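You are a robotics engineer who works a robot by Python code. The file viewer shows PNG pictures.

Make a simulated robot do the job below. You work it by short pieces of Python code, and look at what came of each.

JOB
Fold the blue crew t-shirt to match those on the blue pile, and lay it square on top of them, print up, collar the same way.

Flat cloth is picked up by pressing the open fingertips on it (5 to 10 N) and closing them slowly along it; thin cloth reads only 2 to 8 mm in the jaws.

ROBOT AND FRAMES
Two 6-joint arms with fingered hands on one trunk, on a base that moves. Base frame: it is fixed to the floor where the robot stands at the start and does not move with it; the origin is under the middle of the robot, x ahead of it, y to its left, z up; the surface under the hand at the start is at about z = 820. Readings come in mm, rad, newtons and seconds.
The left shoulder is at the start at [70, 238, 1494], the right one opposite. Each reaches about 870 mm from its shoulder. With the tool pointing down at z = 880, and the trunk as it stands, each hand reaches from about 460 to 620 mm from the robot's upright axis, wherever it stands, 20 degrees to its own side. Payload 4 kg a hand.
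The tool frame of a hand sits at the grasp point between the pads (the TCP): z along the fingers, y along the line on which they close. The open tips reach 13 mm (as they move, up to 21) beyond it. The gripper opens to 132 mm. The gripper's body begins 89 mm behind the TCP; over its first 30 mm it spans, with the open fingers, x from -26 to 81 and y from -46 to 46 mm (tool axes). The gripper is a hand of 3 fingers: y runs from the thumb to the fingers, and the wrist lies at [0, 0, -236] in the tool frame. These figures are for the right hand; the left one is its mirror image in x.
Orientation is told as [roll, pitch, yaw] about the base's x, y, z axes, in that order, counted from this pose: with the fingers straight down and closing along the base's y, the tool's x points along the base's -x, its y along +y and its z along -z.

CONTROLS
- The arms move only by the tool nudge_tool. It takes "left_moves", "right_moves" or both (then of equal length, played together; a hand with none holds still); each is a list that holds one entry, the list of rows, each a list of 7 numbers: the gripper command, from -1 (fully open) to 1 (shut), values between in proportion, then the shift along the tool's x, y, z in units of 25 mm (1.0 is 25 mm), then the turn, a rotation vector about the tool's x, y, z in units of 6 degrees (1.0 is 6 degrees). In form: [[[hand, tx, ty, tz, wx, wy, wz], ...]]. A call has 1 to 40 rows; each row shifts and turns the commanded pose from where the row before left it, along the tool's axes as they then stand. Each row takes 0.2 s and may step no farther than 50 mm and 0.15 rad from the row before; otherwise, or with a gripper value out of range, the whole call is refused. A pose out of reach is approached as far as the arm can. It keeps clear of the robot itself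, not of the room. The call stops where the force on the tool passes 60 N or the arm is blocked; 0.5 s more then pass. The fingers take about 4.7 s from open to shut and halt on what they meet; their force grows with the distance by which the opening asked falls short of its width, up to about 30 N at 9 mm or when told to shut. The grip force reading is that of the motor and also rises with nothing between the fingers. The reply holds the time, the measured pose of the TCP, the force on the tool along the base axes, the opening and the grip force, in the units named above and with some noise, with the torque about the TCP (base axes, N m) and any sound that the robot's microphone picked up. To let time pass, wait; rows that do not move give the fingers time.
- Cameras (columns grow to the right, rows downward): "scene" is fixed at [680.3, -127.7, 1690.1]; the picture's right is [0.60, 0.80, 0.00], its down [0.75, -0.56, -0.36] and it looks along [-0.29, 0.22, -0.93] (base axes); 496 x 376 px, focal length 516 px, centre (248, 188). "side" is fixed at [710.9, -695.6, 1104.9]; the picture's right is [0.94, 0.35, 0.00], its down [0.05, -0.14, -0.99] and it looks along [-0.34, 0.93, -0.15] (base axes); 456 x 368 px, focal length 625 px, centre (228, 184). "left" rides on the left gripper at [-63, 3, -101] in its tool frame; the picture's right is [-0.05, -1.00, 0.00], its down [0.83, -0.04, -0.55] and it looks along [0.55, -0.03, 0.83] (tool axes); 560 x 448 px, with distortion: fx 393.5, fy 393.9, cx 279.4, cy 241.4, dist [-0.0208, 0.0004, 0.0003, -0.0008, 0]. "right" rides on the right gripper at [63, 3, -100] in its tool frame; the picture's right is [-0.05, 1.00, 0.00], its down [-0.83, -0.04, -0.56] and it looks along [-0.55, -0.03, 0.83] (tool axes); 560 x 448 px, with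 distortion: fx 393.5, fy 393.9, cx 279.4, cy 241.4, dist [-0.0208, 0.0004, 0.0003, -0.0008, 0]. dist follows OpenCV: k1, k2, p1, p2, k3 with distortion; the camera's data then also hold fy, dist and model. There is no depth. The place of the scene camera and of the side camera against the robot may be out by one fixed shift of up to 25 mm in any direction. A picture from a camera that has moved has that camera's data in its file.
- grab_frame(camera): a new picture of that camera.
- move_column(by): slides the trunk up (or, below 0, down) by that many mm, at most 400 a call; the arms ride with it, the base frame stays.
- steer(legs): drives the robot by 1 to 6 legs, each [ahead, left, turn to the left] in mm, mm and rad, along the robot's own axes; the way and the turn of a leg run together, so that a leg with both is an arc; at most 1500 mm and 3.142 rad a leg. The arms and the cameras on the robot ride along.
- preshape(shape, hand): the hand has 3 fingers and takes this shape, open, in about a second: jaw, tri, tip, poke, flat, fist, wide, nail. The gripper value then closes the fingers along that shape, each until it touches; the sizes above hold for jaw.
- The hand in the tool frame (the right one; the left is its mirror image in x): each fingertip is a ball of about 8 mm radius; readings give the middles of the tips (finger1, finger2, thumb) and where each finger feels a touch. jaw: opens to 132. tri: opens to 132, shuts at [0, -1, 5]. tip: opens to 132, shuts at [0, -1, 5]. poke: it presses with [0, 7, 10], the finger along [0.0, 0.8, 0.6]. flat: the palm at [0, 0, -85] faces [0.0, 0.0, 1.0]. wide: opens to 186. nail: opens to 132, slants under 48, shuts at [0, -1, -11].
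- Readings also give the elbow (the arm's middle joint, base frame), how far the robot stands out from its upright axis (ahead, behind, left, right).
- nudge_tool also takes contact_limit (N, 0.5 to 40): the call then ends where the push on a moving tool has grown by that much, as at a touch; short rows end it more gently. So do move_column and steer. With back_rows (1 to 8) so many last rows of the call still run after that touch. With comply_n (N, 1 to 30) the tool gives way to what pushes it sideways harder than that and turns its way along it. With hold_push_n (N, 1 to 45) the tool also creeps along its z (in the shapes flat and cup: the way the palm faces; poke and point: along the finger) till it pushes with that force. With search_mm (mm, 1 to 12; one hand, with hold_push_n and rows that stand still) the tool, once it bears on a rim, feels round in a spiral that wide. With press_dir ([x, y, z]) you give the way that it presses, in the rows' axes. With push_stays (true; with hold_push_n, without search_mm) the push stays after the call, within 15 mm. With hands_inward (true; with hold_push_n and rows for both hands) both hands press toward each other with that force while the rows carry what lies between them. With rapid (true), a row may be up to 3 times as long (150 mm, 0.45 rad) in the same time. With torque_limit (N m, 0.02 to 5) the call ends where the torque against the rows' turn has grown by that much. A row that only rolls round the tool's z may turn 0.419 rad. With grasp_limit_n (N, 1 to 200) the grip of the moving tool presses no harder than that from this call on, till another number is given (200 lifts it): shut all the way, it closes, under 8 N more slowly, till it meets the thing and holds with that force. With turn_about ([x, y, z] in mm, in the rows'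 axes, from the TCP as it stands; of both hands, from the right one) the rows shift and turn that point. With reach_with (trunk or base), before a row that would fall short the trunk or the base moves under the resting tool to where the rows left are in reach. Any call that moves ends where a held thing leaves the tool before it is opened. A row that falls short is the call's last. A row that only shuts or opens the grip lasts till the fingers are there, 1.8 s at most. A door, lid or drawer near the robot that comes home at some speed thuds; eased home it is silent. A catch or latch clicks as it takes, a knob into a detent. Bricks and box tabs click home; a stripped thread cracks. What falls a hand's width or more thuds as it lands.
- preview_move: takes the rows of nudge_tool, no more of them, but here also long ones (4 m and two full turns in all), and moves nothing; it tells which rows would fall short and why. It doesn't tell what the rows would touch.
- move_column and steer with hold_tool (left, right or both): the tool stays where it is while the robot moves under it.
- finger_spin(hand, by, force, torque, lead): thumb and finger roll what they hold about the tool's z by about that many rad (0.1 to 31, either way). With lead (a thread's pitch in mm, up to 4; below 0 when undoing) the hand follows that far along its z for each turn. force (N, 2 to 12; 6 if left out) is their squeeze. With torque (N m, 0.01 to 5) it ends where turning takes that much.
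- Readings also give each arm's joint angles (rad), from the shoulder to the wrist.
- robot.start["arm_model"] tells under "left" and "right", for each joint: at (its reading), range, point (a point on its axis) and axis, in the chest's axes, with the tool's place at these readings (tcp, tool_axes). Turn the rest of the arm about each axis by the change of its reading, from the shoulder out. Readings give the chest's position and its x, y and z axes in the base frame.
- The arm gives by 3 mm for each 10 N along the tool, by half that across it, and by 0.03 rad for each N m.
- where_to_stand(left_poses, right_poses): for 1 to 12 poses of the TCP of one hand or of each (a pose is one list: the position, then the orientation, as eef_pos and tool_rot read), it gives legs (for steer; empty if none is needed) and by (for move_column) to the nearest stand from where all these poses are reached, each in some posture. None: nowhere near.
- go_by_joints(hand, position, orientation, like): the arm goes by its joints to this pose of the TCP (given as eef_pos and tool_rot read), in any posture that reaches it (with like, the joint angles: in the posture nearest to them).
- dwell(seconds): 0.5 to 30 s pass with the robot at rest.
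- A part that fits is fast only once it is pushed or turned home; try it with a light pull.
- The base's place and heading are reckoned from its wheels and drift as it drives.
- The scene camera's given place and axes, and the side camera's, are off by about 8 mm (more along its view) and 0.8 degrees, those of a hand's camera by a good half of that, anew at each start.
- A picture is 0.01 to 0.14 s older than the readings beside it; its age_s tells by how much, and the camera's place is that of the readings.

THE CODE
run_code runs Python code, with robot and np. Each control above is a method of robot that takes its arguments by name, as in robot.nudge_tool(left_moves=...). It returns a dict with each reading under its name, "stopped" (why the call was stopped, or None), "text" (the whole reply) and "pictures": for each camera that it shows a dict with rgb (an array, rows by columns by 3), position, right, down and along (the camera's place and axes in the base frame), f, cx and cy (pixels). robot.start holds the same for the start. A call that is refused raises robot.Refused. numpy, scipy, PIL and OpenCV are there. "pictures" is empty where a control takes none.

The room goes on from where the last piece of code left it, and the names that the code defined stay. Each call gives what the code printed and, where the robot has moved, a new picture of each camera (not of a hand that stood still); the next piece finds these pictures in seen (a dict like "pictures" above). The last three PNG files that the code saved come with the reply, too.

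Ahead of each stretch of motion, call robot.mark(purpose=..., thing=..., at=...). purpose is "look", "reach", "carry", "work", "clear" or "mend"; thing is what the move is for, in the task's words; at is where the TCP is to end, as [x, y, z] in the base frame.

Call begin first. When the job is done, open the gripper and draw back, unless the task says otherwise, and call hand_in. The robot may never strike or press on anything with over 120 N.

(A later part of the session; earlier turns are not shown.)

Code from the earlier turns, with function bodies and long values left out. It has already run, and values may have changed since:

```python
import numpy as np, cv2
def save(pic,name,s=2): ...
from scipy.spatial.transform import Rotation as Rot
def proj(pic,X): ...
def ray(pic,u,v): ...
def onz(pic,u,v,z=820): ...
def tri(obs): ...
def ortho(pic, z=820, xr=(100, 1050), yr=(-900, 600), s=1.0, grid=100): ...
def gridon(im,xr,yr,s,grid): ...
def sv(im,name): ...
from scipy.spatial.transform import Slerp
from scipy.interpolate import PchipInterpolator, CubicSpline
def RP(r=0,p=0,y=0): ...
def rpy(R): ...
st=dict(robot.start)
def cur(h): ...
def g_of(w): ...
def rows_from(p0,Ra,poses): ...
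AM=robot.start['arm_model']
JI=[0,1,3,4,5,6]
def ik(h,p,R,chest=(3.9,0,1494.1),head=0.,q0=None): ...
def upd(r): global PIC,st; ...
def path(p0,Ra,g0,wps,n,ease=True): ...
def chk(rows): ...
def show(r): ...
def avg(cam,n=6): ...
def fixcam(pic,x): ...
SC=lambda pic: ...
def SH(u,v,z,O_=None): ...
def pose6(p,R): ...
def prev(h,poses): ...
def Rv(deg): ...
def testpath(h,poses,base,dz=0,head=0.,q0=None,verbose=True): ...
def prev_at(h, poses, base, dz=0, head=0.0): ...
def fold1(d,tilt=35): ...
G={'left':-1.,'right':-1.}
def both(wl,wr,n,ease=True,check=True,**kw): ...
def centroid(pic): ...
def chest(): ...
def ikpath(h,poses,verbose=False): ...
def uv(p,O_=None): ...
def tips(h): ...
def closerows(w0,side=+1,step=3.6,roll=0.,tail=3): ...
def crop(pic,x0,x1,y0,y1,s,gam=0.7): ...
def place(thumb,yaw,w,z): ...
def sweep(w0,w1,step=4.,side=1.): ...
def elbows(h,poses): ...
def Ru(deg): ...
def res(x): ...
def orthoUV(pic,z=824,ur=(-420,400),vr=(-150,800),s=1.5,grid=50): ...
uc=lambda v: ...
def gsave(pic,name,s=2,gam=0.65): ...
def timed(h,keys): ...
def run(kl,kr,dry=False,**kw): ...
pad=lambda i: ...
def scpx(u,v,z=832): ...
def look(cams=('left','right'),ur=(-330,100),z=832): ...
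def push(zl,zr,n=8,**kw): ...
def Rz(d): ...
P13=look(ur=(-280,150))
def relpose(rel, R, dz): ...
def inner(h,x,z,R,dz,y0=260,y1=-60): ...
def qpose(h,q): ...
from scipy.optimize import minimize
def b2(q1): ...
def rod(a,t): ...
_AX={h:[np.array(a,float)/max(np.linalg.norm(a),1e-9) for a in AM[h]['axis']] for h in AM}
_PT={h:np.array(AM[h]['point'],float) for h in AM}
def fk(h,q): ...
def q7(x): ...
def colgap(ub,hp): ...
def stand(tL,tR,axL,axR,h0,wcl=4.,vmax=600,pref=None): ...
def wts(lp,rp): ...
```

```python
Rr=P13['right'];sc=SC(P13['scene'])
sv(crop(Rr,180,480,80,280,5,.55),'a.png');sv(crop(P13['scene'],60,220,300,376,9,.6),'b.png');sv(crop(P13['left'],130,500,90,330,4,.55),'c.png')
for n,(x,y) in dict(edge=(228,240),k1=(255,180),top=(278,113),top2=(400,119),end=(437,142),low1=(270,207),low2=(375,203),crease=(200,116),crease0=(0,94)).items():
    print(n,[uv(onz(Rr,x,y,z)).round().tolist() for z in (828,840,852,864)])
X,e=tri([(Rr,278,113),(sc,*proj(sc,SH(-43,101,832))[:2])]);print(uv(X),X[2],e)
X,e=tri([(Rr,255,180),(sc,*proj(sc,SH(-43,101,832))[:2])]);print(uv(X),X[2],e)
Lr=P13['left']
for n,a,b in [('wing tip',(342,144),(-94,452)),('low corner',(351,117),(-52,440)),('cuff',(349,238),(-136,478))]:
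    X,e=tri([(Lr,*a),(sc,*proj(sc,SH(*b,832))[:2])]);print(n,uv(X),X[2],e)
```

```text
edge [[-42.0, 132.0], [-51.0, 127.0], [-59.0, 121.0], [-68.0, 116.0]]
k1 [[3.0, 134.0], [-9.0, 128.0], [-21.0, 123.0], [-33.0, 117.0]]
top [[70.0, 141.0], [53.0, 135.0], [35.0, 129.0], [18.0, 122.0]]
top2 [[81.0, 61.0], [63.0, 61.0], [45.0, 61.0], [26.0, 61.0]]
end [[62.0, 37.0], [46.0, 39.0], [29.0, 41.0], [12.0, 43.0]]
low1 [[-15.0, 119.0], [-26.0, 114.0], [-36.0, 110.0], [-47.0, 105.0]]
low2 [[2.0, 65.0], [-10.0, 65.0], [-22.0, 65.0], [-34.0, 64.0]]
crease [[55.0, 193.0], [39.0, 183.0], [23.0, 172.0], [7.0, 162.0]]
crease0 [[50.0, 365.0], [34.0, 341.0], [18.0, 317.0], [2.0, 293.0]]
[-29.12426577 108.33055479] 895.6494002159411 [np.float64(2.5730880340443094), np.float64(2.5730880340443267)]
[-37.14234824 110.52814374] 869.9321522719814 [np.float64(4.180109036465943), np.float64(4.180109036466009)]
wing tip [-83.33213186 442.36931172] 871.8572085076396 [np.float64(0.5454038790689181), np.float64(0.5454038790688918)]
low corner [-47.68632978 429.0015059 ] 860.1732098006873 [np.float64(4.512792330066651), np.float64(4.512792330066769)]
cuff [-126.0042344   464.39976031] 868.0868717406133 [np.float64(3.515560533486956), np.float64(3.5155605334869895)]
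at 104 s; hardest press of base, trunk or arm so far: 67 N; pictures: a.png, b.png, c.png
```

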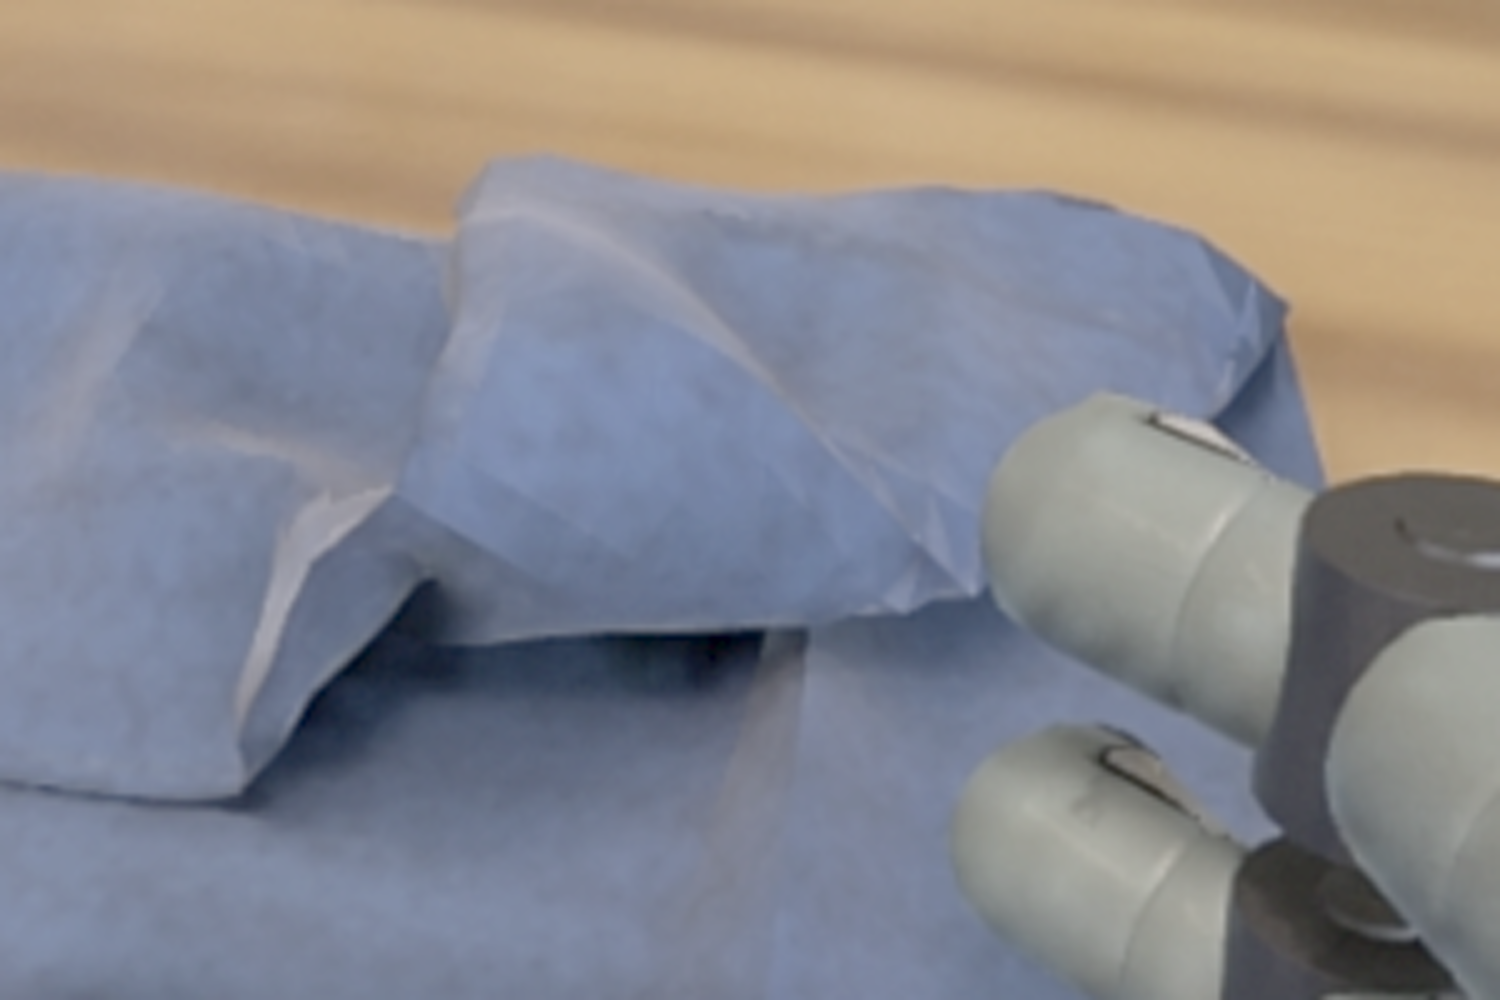

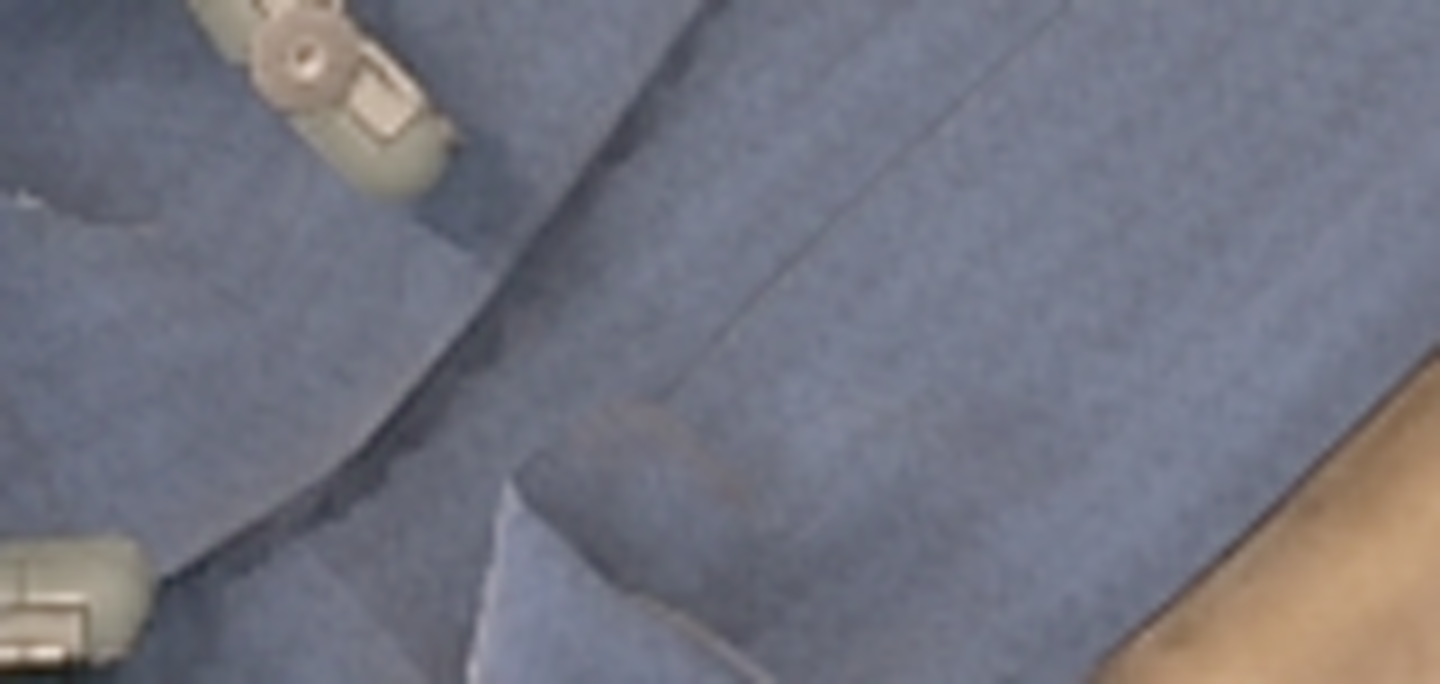

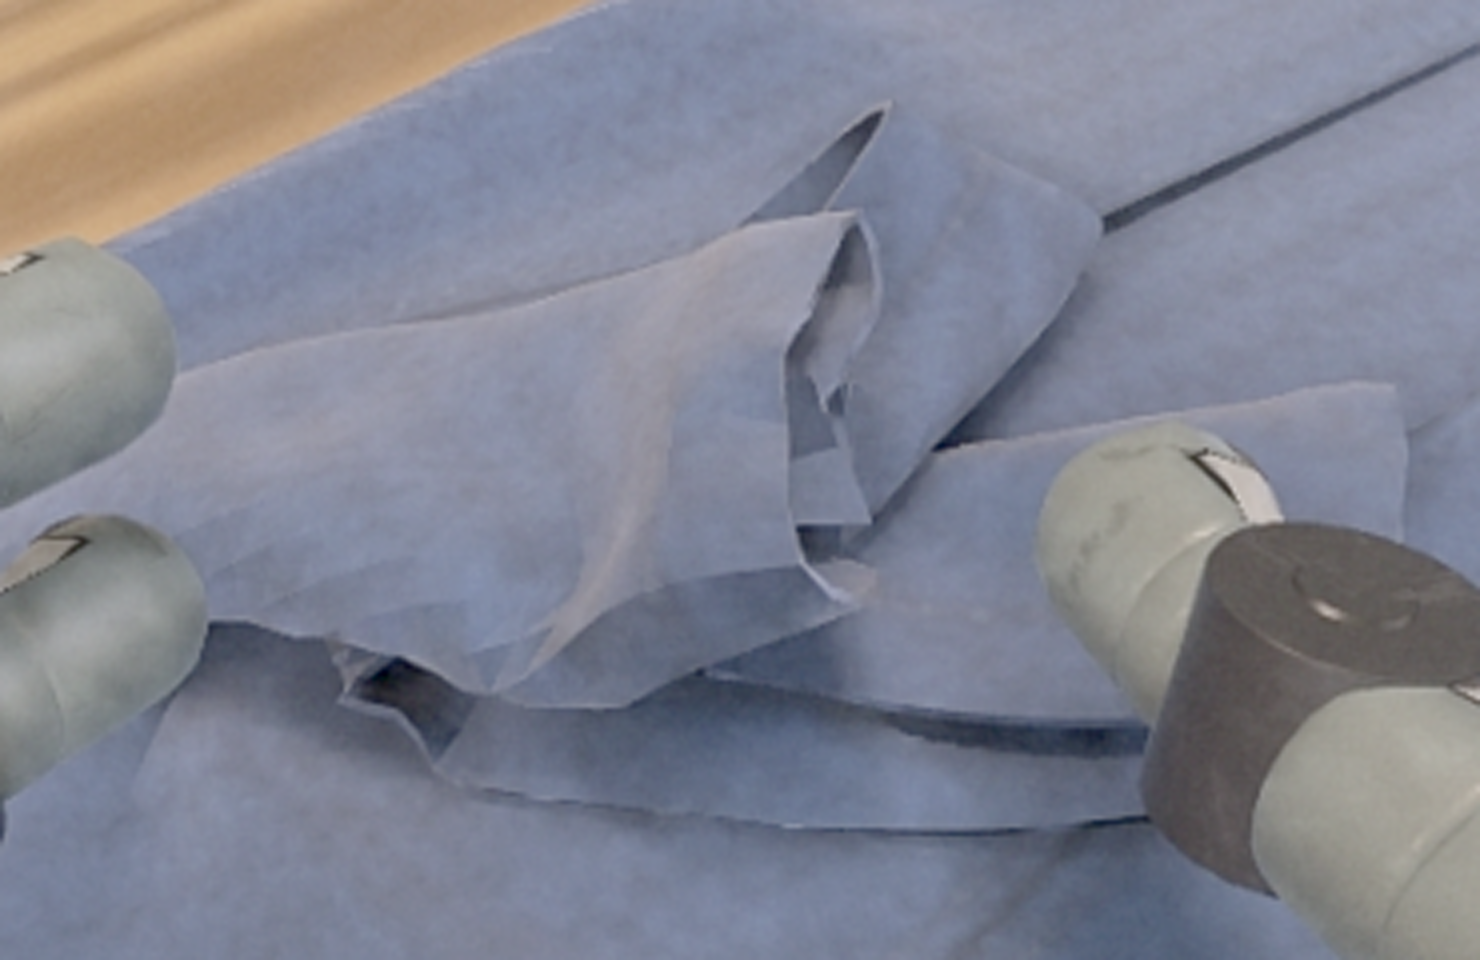

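```python
pL,RL=cur('left');pR,RR=cur('right')
RLs=lambda t:Rv(-t)*RP(0,0,4.6);RRs=lambda t:Rv(-t)*RP(0,0,-175.4)
kl=[(5,SH(-95,478,905),Rz(-9)*Rv(-58)*RP(0,0,-8),g_of(50)),(10,SH(-35,472,903),Rz(-3)*RLs(34),g_of(30)),(14,SH(-14,470,878),RLs(20),g_of(18))]
kr=[(5,SH(-25,82,903),Rz(15)*Rv(-55)*RP(0,0,-174),g_of(52)),(10,SH(42,74,903),Rz(6)*RRs(32),g_of(38)),(14,SH(62,72,884),RRs(18),g_of(30))]
robot.mark(purpose='mend',thing='blue t-shirt: smooth the far sleeve and far hem corner',at=SH(-158,480,858).round().tolist())
r=run(kl,kr);P14=look(ur=(-280,150))
```

```text
left step (np.float64(14.0), np.float64(0.103)) ik err 35.9 margin 0.0 min elbow |y| 125.0 beside body 125.0 elbow z 915.0
Traceback (most recent call last):
  File "code55", line 7, in <module>
    r=run(kl,kr);P14=look(ur=(-280,150))
  File "code27", line 17, in run
    if not dry: assert len(near)==0 or (sg*near[:,1]).min()>203
                       ^^^^^^^^^^^^^^^^^^^^^^^^^^^^^^^^^^^^^^^^
AssertionError
at 104 s; hardest press of base, trunk or arm so far: 67 N; pictures: none, as the robot has not moved
```

```python
def sim(h,start,keys,q0,ch,hd,verbose=False):
    p,R=start;T=np.array([0]+[k[0] for k in keys],float)
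    f=PchipInterpolator(T,np.array([p]+[k[1] for k in keys],float));sl=Slerp(T,Rot.concatenate([R]+[k[2] for k in keys]))
    q=np.array(q0,float);o=[]
    for t in range(1,int(T[-1])+1):
        q,e,mg=ik(h,f(t),sl(t),chest=ch,head=hd,q0=q);el=fk(h,q)[2][3]
        o.append([e,mg,q[1]-b2(q[0]),el[2]+ch[2]])
        if verbose:print(t,q[JI].round(2),round(e,1),round(o[-1][2],2),round(o[-1][3]))
    o=np.array(o);print(h,'err',o[:,0].max().round(1),'limit margin',o[:,1].min().round(2),'@',o[:,1].argmin()+1,'body margin',o[:,2].min().round(2),'@',o[:,2].argmin()+1,'elbow z',o[:,3].min().round())
    return q
def run(kl,kr,dry=False,**kw):
    a={};c_,hd=chest()
    for h,k in(('left',kl),('right',kr)):
        if k is None: continue
        ps=timed(h,k);p,R=cur(h);rows=rows_from(p,R,ps);a[h+'_moves']=[rows];c=chk(rows)
        sim(h,(p,R),k,st[h+'_joint angles'],c_,hd)
        assert c[0]<50 and c[1]<0.15,(h,c)
    t=robot.preview_move(**a)['text']
    if 'fall short' in t:
        print(t)
        if not dry: raise RuntimeError('short')
    if dry:return
    r=upd(robot.nudge_tool(**a,**kw))
    for h,k in(('left',kl),('right',kr)):
        if k is not None:G[h]=k[-1][3]
    show(r)
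    for l in r['text'].split('\n'):
        if 'leant' in l or 'touch' in l or 'sound' in l or 'heard' in l:print(l)
    return r
kl=[(5,SH(-80,478,935),Rz(-10)*Rv(-60)*RP(0,0,-8),g_of(50)),(10,SH(-28,472,908),Rz(-4)*RLs(36),g_of(30)),(14,SH(-14,470,878),RLs(20),g_of(18))]
kr=[(5,SH(-20,82,940),Rz(15)*Rv(-55)*RP(0,0,-174),g_of(52)),(10,SH(42,74,910),Rz(6)*RRs(32),g_of(38)),(14,SH(62,72,884),RRs(18),g_of(30))]
sl_=[(17,SH(-22,470,849),RLs(14),0),(27,SH(-95,472,858),RLs(12),0),(36,SH(-158,480,856),RLs(12),0)]
sr_=[(17,SH(55,72,857),RRs(12),0),(27,SH(-70,36,847),RRs(12),0),(36,SH(-235,55,846),RRs(12),0)]
c_,hd=chest();up=np.array([0,0,70.])
sim('left',(pL+up,RL),kl+sl_,st['left_joint angles'],c_+up,hd);sim('right',(pR+up,RR),kr+sr_,st['right_joint angles'],c_+up,hd)
```

```text
left err 0.0 limit margin 0.04 @ 6 body margin -0.16 @ 36 elbow z 977.0
right err 0.0 limit margin 0.03 @ 36 body margin -0.03 @ 36 elbow z 974.0
at 104 s; hardest press of base, trunk or arm so far: 67 N; pictures: none, as the robot has not moved
```

```python
sl_=[(17,SH(-22,472,849),RLs(14),0),(27,SH(-95,478,858),RLs(10),0),(36,SH(-155,495,856),Ru(-3)*RLs(8),0)]
sr_=[(17,SH(55,72,857),RRs(12),0),(27,SH(-70,36,847),RRs(12),0),(36,SH(-235,45,846),RRs(10),0)]
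for up in ([-90,-15,0],[-90,-15,40],[0,0,130],[0,0,200]):
    up=np.array(up,float);print(up)
    sim('left',(pL+up,RL),kl+sl_,st['left_joint angles'],c_+up,hd);sim('right',(pR+up,RR),kr+sr_,st['right_joint angles'],c_+up,hd)
```

```text
[-90. -15.   0.]
left err 24.6 limit margin 0.0 @ 2 body margin 0.07 @ 27 elbow z 904.0
right err 8.8 limit margin 0.0 @ 31 body margin -0.09 @ 36 elbow z 904.0
[-90. -15.  40.]
left err 0.0 limit margin 0.01 @ 35 body margin 0.08 @ 12 elbow z 944.0
right err 0.0 limit margin 0.09 @ 34 body margin -0.01 @ 36 elbow z 944.0
[  0.   0. 130.]
left err 0.0 limit margin 0.14 @ 1 body margin -0.02 @ 10 elbow z 1035.0
right err 0.0 limit margin 0.2 @ 1 body margin 0.0 @ 14 elbow z 1034.0
[  0.   0. 200.]
left err 0.0 limit margin 0.17 @ 1 body margin 0.02 @ 11 elbow z 1105.0
right err 0.0 limit margin 0.27 @ 1 body margin 0.03 @ 14 elbow z 1103.0
at 104 s; hardest press of base, trunk or arm so far: 67 N; pictures: none, as the robot has not moved
```

```python
def stand(tL,tR,axL,axR,h0,wcl=4.,vmax=600,pref=None,fix={},ret=False):
    def un(x):
        ub,vb,hp,dz=x[0]*100,x[1]*100,x[2],x[3]*100;Z=rod([0,0,1],hp);o={}
        for h,xx in(('left',x[4:10]),('right',x[10:16])):
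            p,Rm,pt=fk(h,q7(xx));c=np.array([ub,vb,1494+dz]);o[h]=(c+Z@(p+[4,0,0]),Z@Rm,c+pt@Z.T)
        return ub,vb,hp,dz,o
    def cost(x):
        o=un(x)[4];c=0
        for h,ax in(('left',axL),('right',axR)):
            Rm=o[h][1];zt=np.array([0,0,-1.]) if pref is None else np.array(pref[h],float)
            c+=np.sum((Rm[:,2]-zt)**2)+wcl*(Rm[2,1]-(ax[2] if len(ax)>2 else 0))**2+1.0*np.sum((Rm[:2,1]-np.array(ax[:2]))**2)
        return c+1e-4*x[3]**2
    def eq(x):
        o=un(x)[4];return np.r_[o['left'][0]-tL,o['right'][0]-tR]/100
    def iq(x):
        ub,vb,hp,dz,o=un(x)
        return np.r_[x[5]-b2(x[4])-0.03,x[11]-b2(x[10])-0.03,(colgap(ub,hp)-30)/100,(vmax-vb)/100,(o['left'][2][3][2]-920)/100,(o['right'][2][3][2]-920)/100]
    bd=[(-9,-3),(-9,12),(-1.6,1.6),(-3.5,0)]
    for i,(k,sc_) in enumerate((('u',100),('v',100),('h',180/np.pi),('dz',100))):
        if k in fix: bd[i]=(fix[k]/sc_-1e-3,fix[k]/sc_+1e-3)
    for h in('left','right'): bd+=[(AM[h]['range'][i][0]+(0.35 if i==3 else 0.08),AM[h]['range'][i][1]-0.08) for i in JI]
    def y7(h,ax):
        yaw=np.arctan2(ax[1],ax[0])-np.pi/2-h0
        yaw=(yaw+np.radians(270))%(2*np.pi)-np.radians(270)
        return 1.56+yaw if h=='left' else -1.55-yaw
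    x0=np.r_[-4.5,(tL[1]+tR[1])/200-5*np.sin(h0),h0,-1,[.5,0,1,0,-1.5,y7('left',axL)],[.5,0,1,0,-1.5,y7('right',axR)]]
    x0=np.clip(x0,[b[0] for b in bd],[b[1] for b in bd])
    s=minimize(cost,x0,method='SLSQP',bounds=bd,constraints=[dict(type='eq',fun=eq),dict(type='ineq',fun=iq)],options=dict(maxiter=200))
    ub,vb,hp,dz,o=un(s.x)
    print(s.success,round(s.fun,3),'base u,v',round(ub),round(vb),'head',round(np.degrees(hp)),'dz',round(dz))
    for h,xx in(('left',s.x[4:10]),('right',s.x[10:16])):print('   ',h,'z',o[h][1][:,2].round(2),'y',o[h][1][:,1].round(2),'q',xx.round(2))
    return (o,s.x) if ret else None
for dz in (0,-70,-140):
    print('B start');stand(np.array([22,35,842]),np.array([-185,35,842]),(1,0,-.1),(-1,0,-.1),-0.8,vmax=560,fix=dict(dz=dz))
    print('C start');stand(np.array([15,50,845]),np.array([-195,50,845]),(0,-1,-.1),(0,-1,-.1),-0.8,vmax=560,fix=dict(dz=dz))
```

```text
B start
True 0.247 base u,v -442 409 head -51 dz 0
    left z [-0.02 -0.26 -0.97] y [ 1.    0.06 -0.04] q [ 0.64 -0.11  0.38  0.11 -0.83  0.95]
    right z [ 0.07  0.39 -0.92] y [-1.   -0.03 -0.08] q [ 0.6  -0.22  0.38  0.17 -1.22  2.27]
C start
True 0.658 base u,v -452 454 head -58 dz 0
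    left z [ 0.24 -0.11 -0.96] y [-0.18 -0.98  0.07] q [ 0.64 -0.14  0.38 -0.37 -0.85 -0.43]
    right z [ 0.34  0.35 -0.87] y [ 0.28 -0.92 -0.26] q [ 0.58 -0.21  0.38  0.38 -1.07  0.25]
B start
True 0.154 base u,v -429 426 head -43 dz -70
    left z [-0.08 -0.23 -0.97] y [ 1.    0.01 -0.09] q [ 0.76 -0.26  0.38  0.02 -1.03  0.93]
    right z [ 0.11  0.28 -0.95] y [-0.99  0.02 -0.11] q [ 0.18 -0.13  1.32  0.16 -1.61  2.41]
C start
True 0.344 base u,v -433 415 head -45 dz -70
    left z [-0.06 -0.03 -1.  ] y [ 0.03 -1.    0.03] q [ 0.78 -0.26  0.38 -0.13 -1.2  -0.52]
    right z [ 0.42  0.22 -0.88] y [ 0.14 -0.98 -0.17] q [-0.06 -0.12  1.56  0.35 -1.37  0.62]
B start
True 0.107 base u,v -433 478 head -46 dz -140
    left z [-0.06 -0.2  -0.98] y [ 1.    0.02 -0.07] q [ 0.89 -0.29  0.38 -0.02 -1.16  1.05]
    right z [ 0.09  0.22 -0.97] y [-1.   -0.01 -0.09] q [ 0.31 -0.13  1.38  0.1  -1.78  2.39]
C start
True 0.244 base u,v -434 456 head -46 dz -140
    left z [-0.08 -0.01 -1.  ] y [ 0.04 -1.    0.01] q [ 0.9  -0.29  0.38 -0.1  -1.34 -0.47]
    right z [ 0.35  0.19 -0.92] y [ 0.1  -0.98 -0.16] q [ 0.05 -0.12  1.69  0.26 -1.63  0.73]
at 104 s; hardest press of base, trunk or arm so far: 67 N; pictures: none, as the robot has not moved
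```

```python
robot.mark(purpose='mend',thing='blue t-shirt: smooth the far sleeve and far hem corner',at=SH(-155,495,856).round().tolist())
r=upd(robot.move_column(by=130,hold_tool='both'));show(r)
kl=[(5,SH(-98,480,912),Rz(-13)*Rv(-58)*RP(0,0,-6),g_of(50)),(10,SH(-35,474,905),Rz(-12)*Rv(-34)*RP(0,0,12),g_of(30)),(14,SH(-14,472,878),Rz(-12)*Rv(-18)*RP(0,0,16),g_of(18))]
kr=[(5,SH(-28,80,908),Rz(17)*Rv(-55)*RP(0,0,-176),g_of(52)),(10,SH(42,72,906),Rz(12)*Rv(-32)*RP(0,0,-182),g_of(38)),(14,SH(62,68,886),Rz(10)*Rv(-18)*RP(0,0,-185),g_of(30))]
r=run(kl,kr);P14=look(ur=(-280,150))
```

```text
stopped: None t 107.5
left [398.6, 93.3, 886.6] [ 54.3 -65.8 -66.2] F [-0.2, 0.0, 0.1] w 65.0 gf 0.0
right [482.8, -293.4, 890.1] [  -1.3   72.6 -158.4] F [0.4, -0.7, -1.2] w 64.8 gf 0.0
left err 0.0 limit margin 0.23 @ 7 body margin 0.08 @ 14 elbow z 1032.0
right err 0.0 limit margin 0.29 @ 14 body margin 0.05 @ 14 elbow z 1032.0
stopped: None t 111.7
left [516.4, 93.6, 878.7] [ -3.6 -17.5   4.4] F [0.0, 0.3, 0.1] w 17.3 gf 0.1
right [624.4, -303.2, 885.8] [  -2.9   17.7 -175.1] F [-0.1, -0.3, 0.0] w 29.8 gf 0.1
at 112 s; hardest press of base, trunk or arm so far: 67 N; pictures: scene, right, left, side, a.png, b.png, c.png
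```

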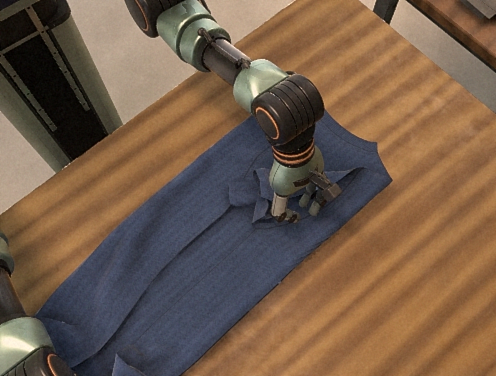

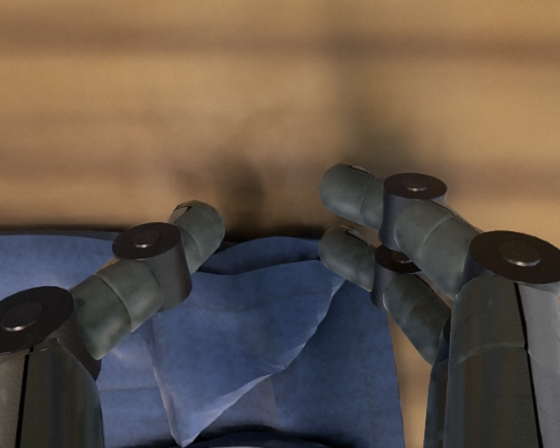

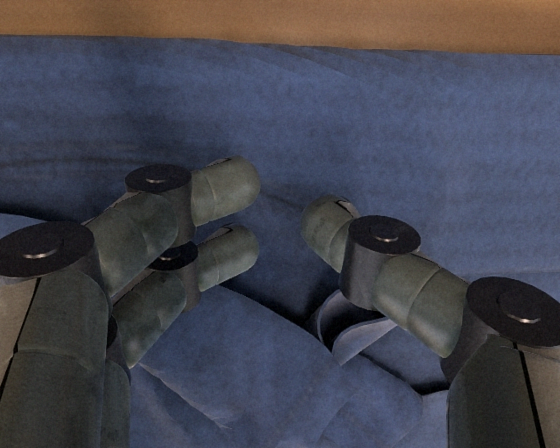

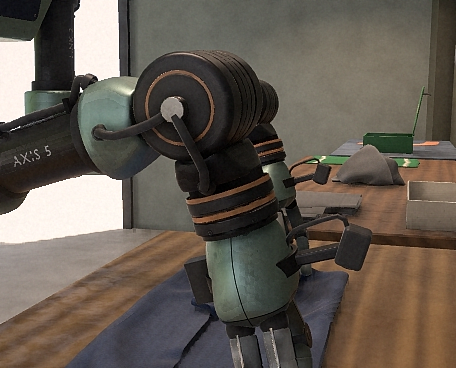

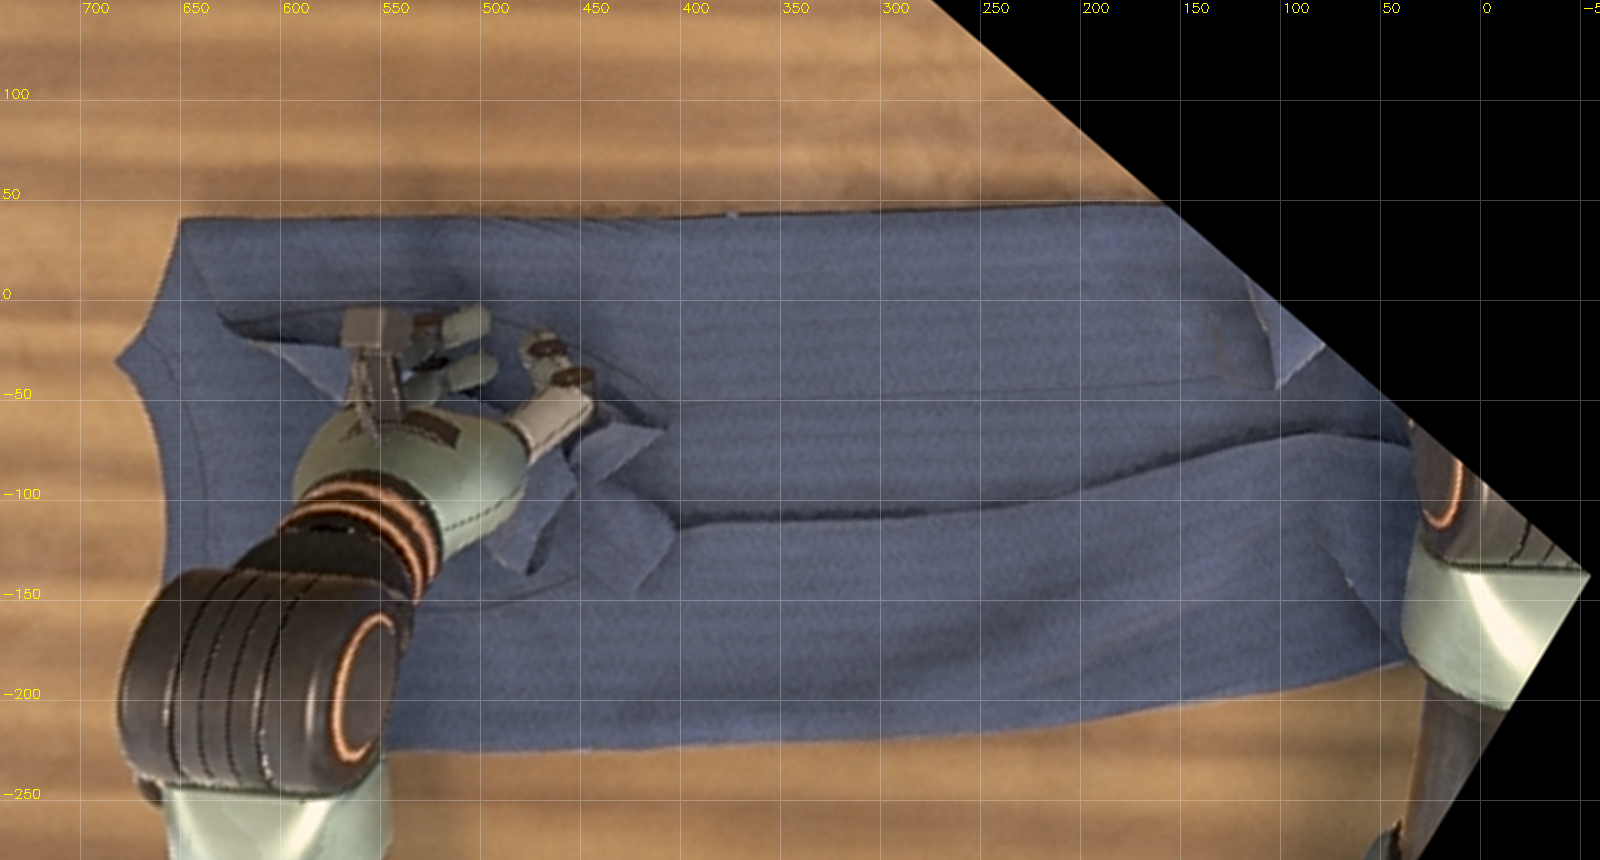

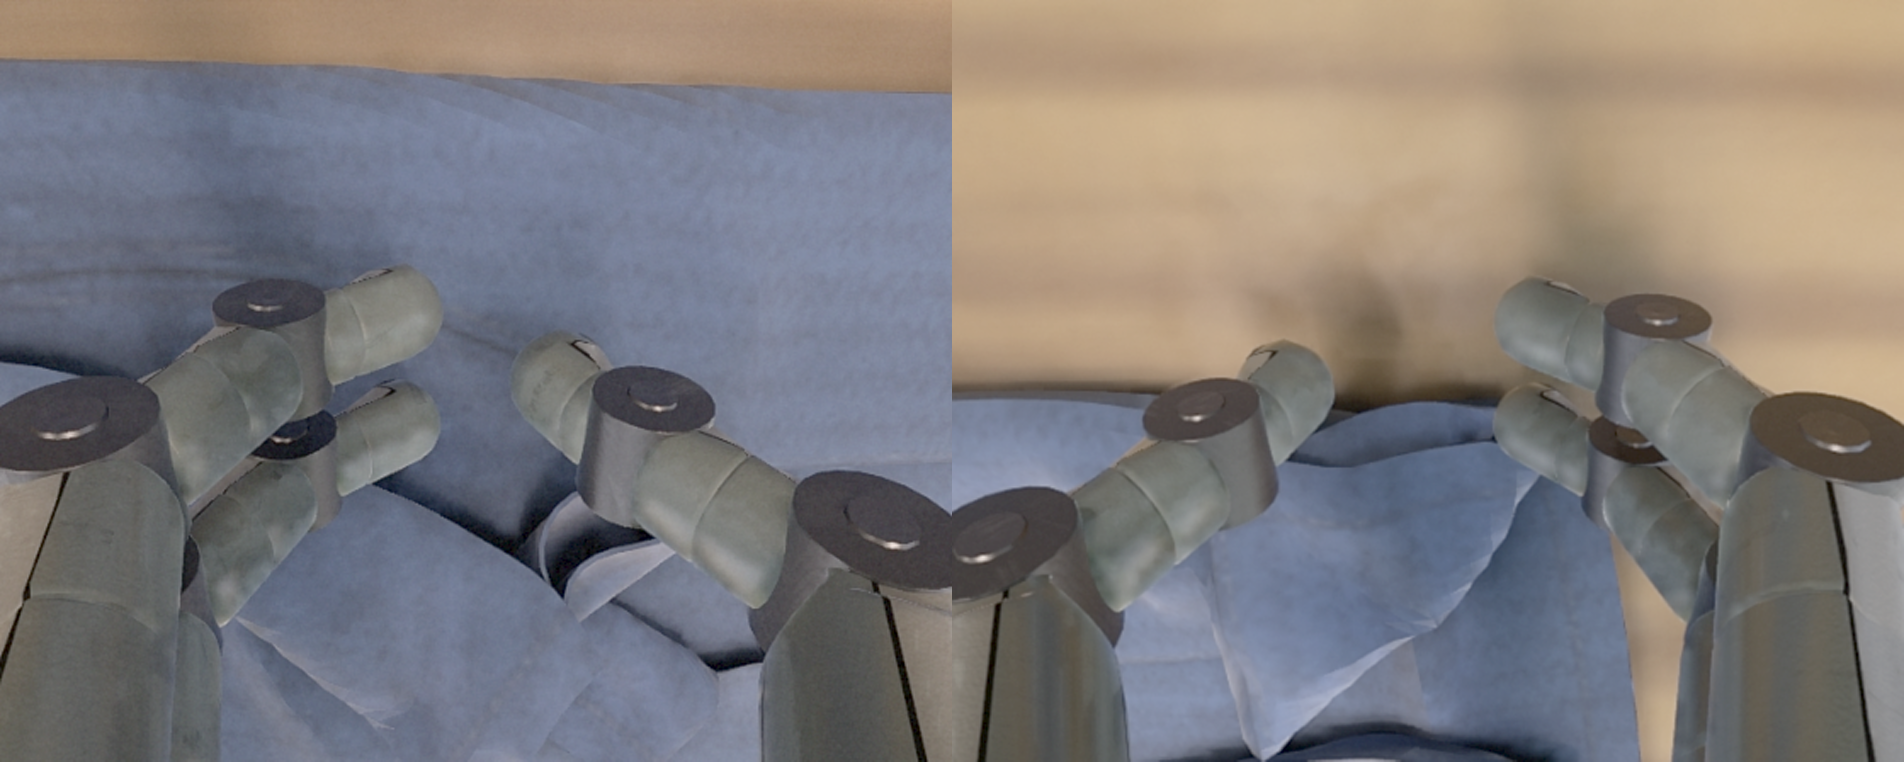

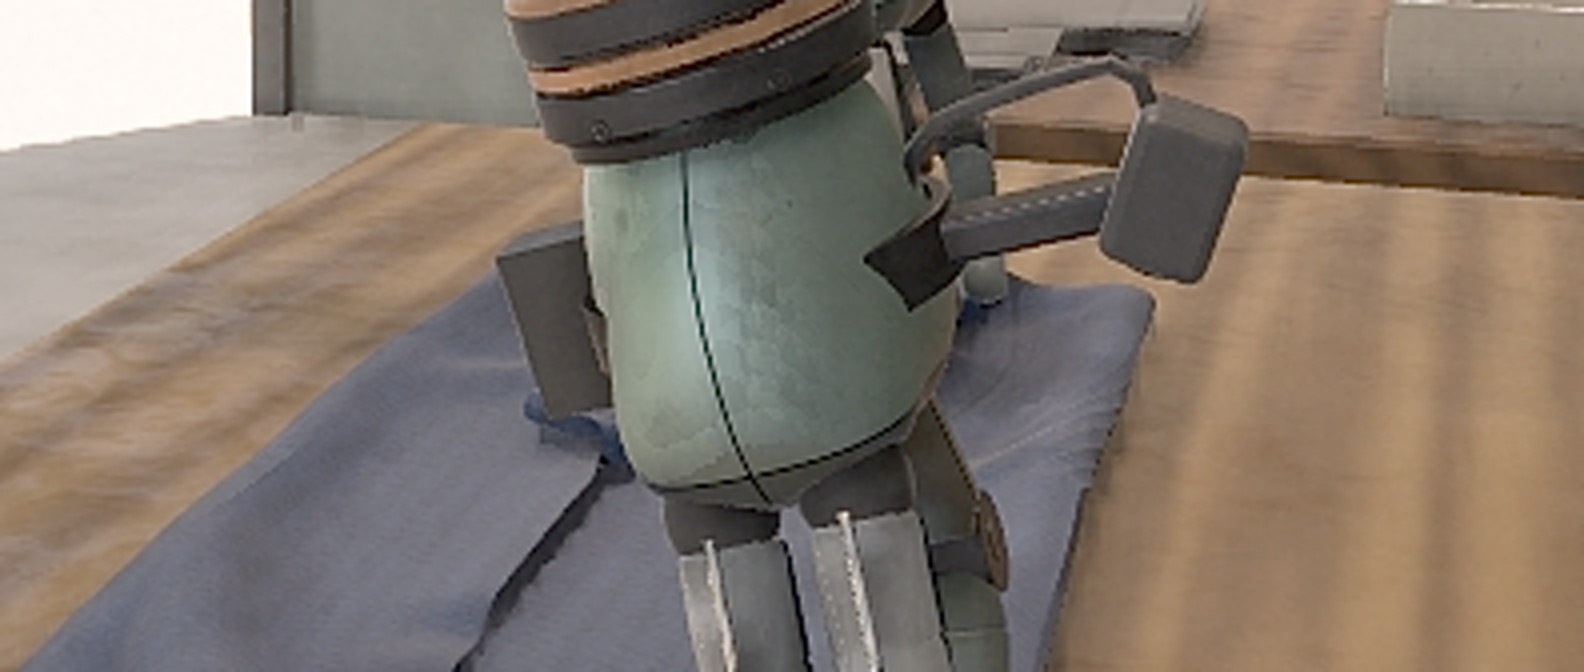

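```python
RR45=Rz(42)*Rv(-20)*RP(0,0,-175.4)
RLa=lambda t:Rz(-10)*Rv(-t)*RP(0,0,14)
kl=[(5,SH(-14,473,866),RLa(14),g_of(18)),(9,SH(-20,474,850),RLa(12),g_of(18)),(14,SH(-55,474,852),RLa(10),g_of(42)),(20,SH(-98,478,858),RLa(9),g_of(74))]
kr=[(5,SH(58,128,880),RR45,g_of(30)),(9,SH(48,132,858),RR45,g_of(30)),(14,SH(15,88,856),RR45,g_of(30)),(20,SH(-32,28,851),Rz(35)*Rv(-16)*RP(0,0,-175.4),g_of(30))]
r=run(kl,kr);P14=look(ur=(-280,150))
```

```text
left err 0.0 limit margin 0.29 @ 20 body margin 0.03 @ 20 elbow z 1032.0
right err 0.0 limit margin 0.23 @ 4 body margin -0.01 @ 4 elbow z 1035.0
right hand would fall short: row 4 (row 4: the arm would meet the robot's body; short by 9.0 mm and 0.14 rad; another posture of the arm reaches the last pose; with reach_with the robot looks for a place from which the rows are in reach)
left fingertips at the last pose, as now bent (base frame): [[443.0, 108.0, 855.0], [419.0, 106.0, 851.0], [433.0, 78.0, 855.0]]
right fingertips at the last pose, as now bent (base frame): [[557.0, -360.0, 850.0], [540.0, -375.0, 842.0], [518.0, -331.0, 847.0]]
Traceback (most recent call last):
  File "code60", line 6, in <module>
    r=run(kl,kr);P14=look(ur=(-280,150))
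  File "code56", line 22, in run
    if not dry: raise RuntimeError('short')
                ^^^^^^^^^^^^^^^^^^^^^^^^^^^
RuntimeError: short
at 112 s; hardest press of base, trunk or arm so far: 67 N; pictures: scene, side
```

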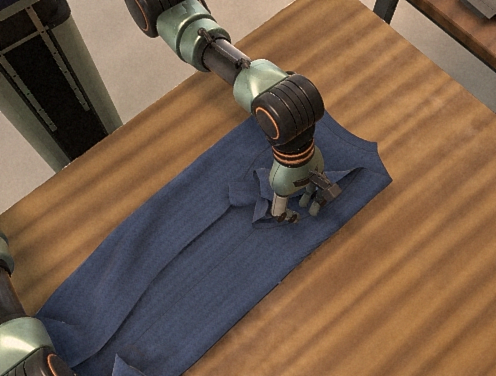

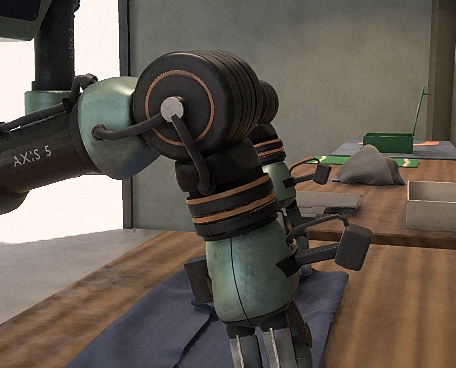

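```python
RR45=Rz(52)*Rv(-27)*RP(0,0,-179)
kr=[(6,SH(57,126,882),RR45,g_of(30)),(9,SH(47,130,859),RR45,g_of(30)),(14,SH(15,88,857),Rz(48)*Rv(-23)*RP(0,0,-178),g_of(30)),(20,SH(-32,28,851),Rz(35)*Rv(-16)*RP(0,0,-175.4),g_of(30))]
r=run(kl,kr);P14=look(ur=(-280,150))
```

```text
left err 0.0 limit margin 0.29 @ 20 body margin 0.03 @ 20 elbow z 1032.0
right err 0.0 limit margin 0.28 @ 2 body margin 0.04 @ 2 elbow z 1035.0
stopped: None t 116.9
left [431.1, 91.9, 857.1] [-1.6 -8.8  4.3] F [0.2, 0.4, 0.2] w 55.2 gf 2.9
right [532.6, -350.2, 851.1] [  -0.3   15.9 -140.9] F [-0.1, -0.5, -0.2] w 30.7 gf 0.1
at 117 s; hardest press of base, trunk or arm so far: 67 N; pictures: scene, right, left, side, a.png, b.png, c.png
```

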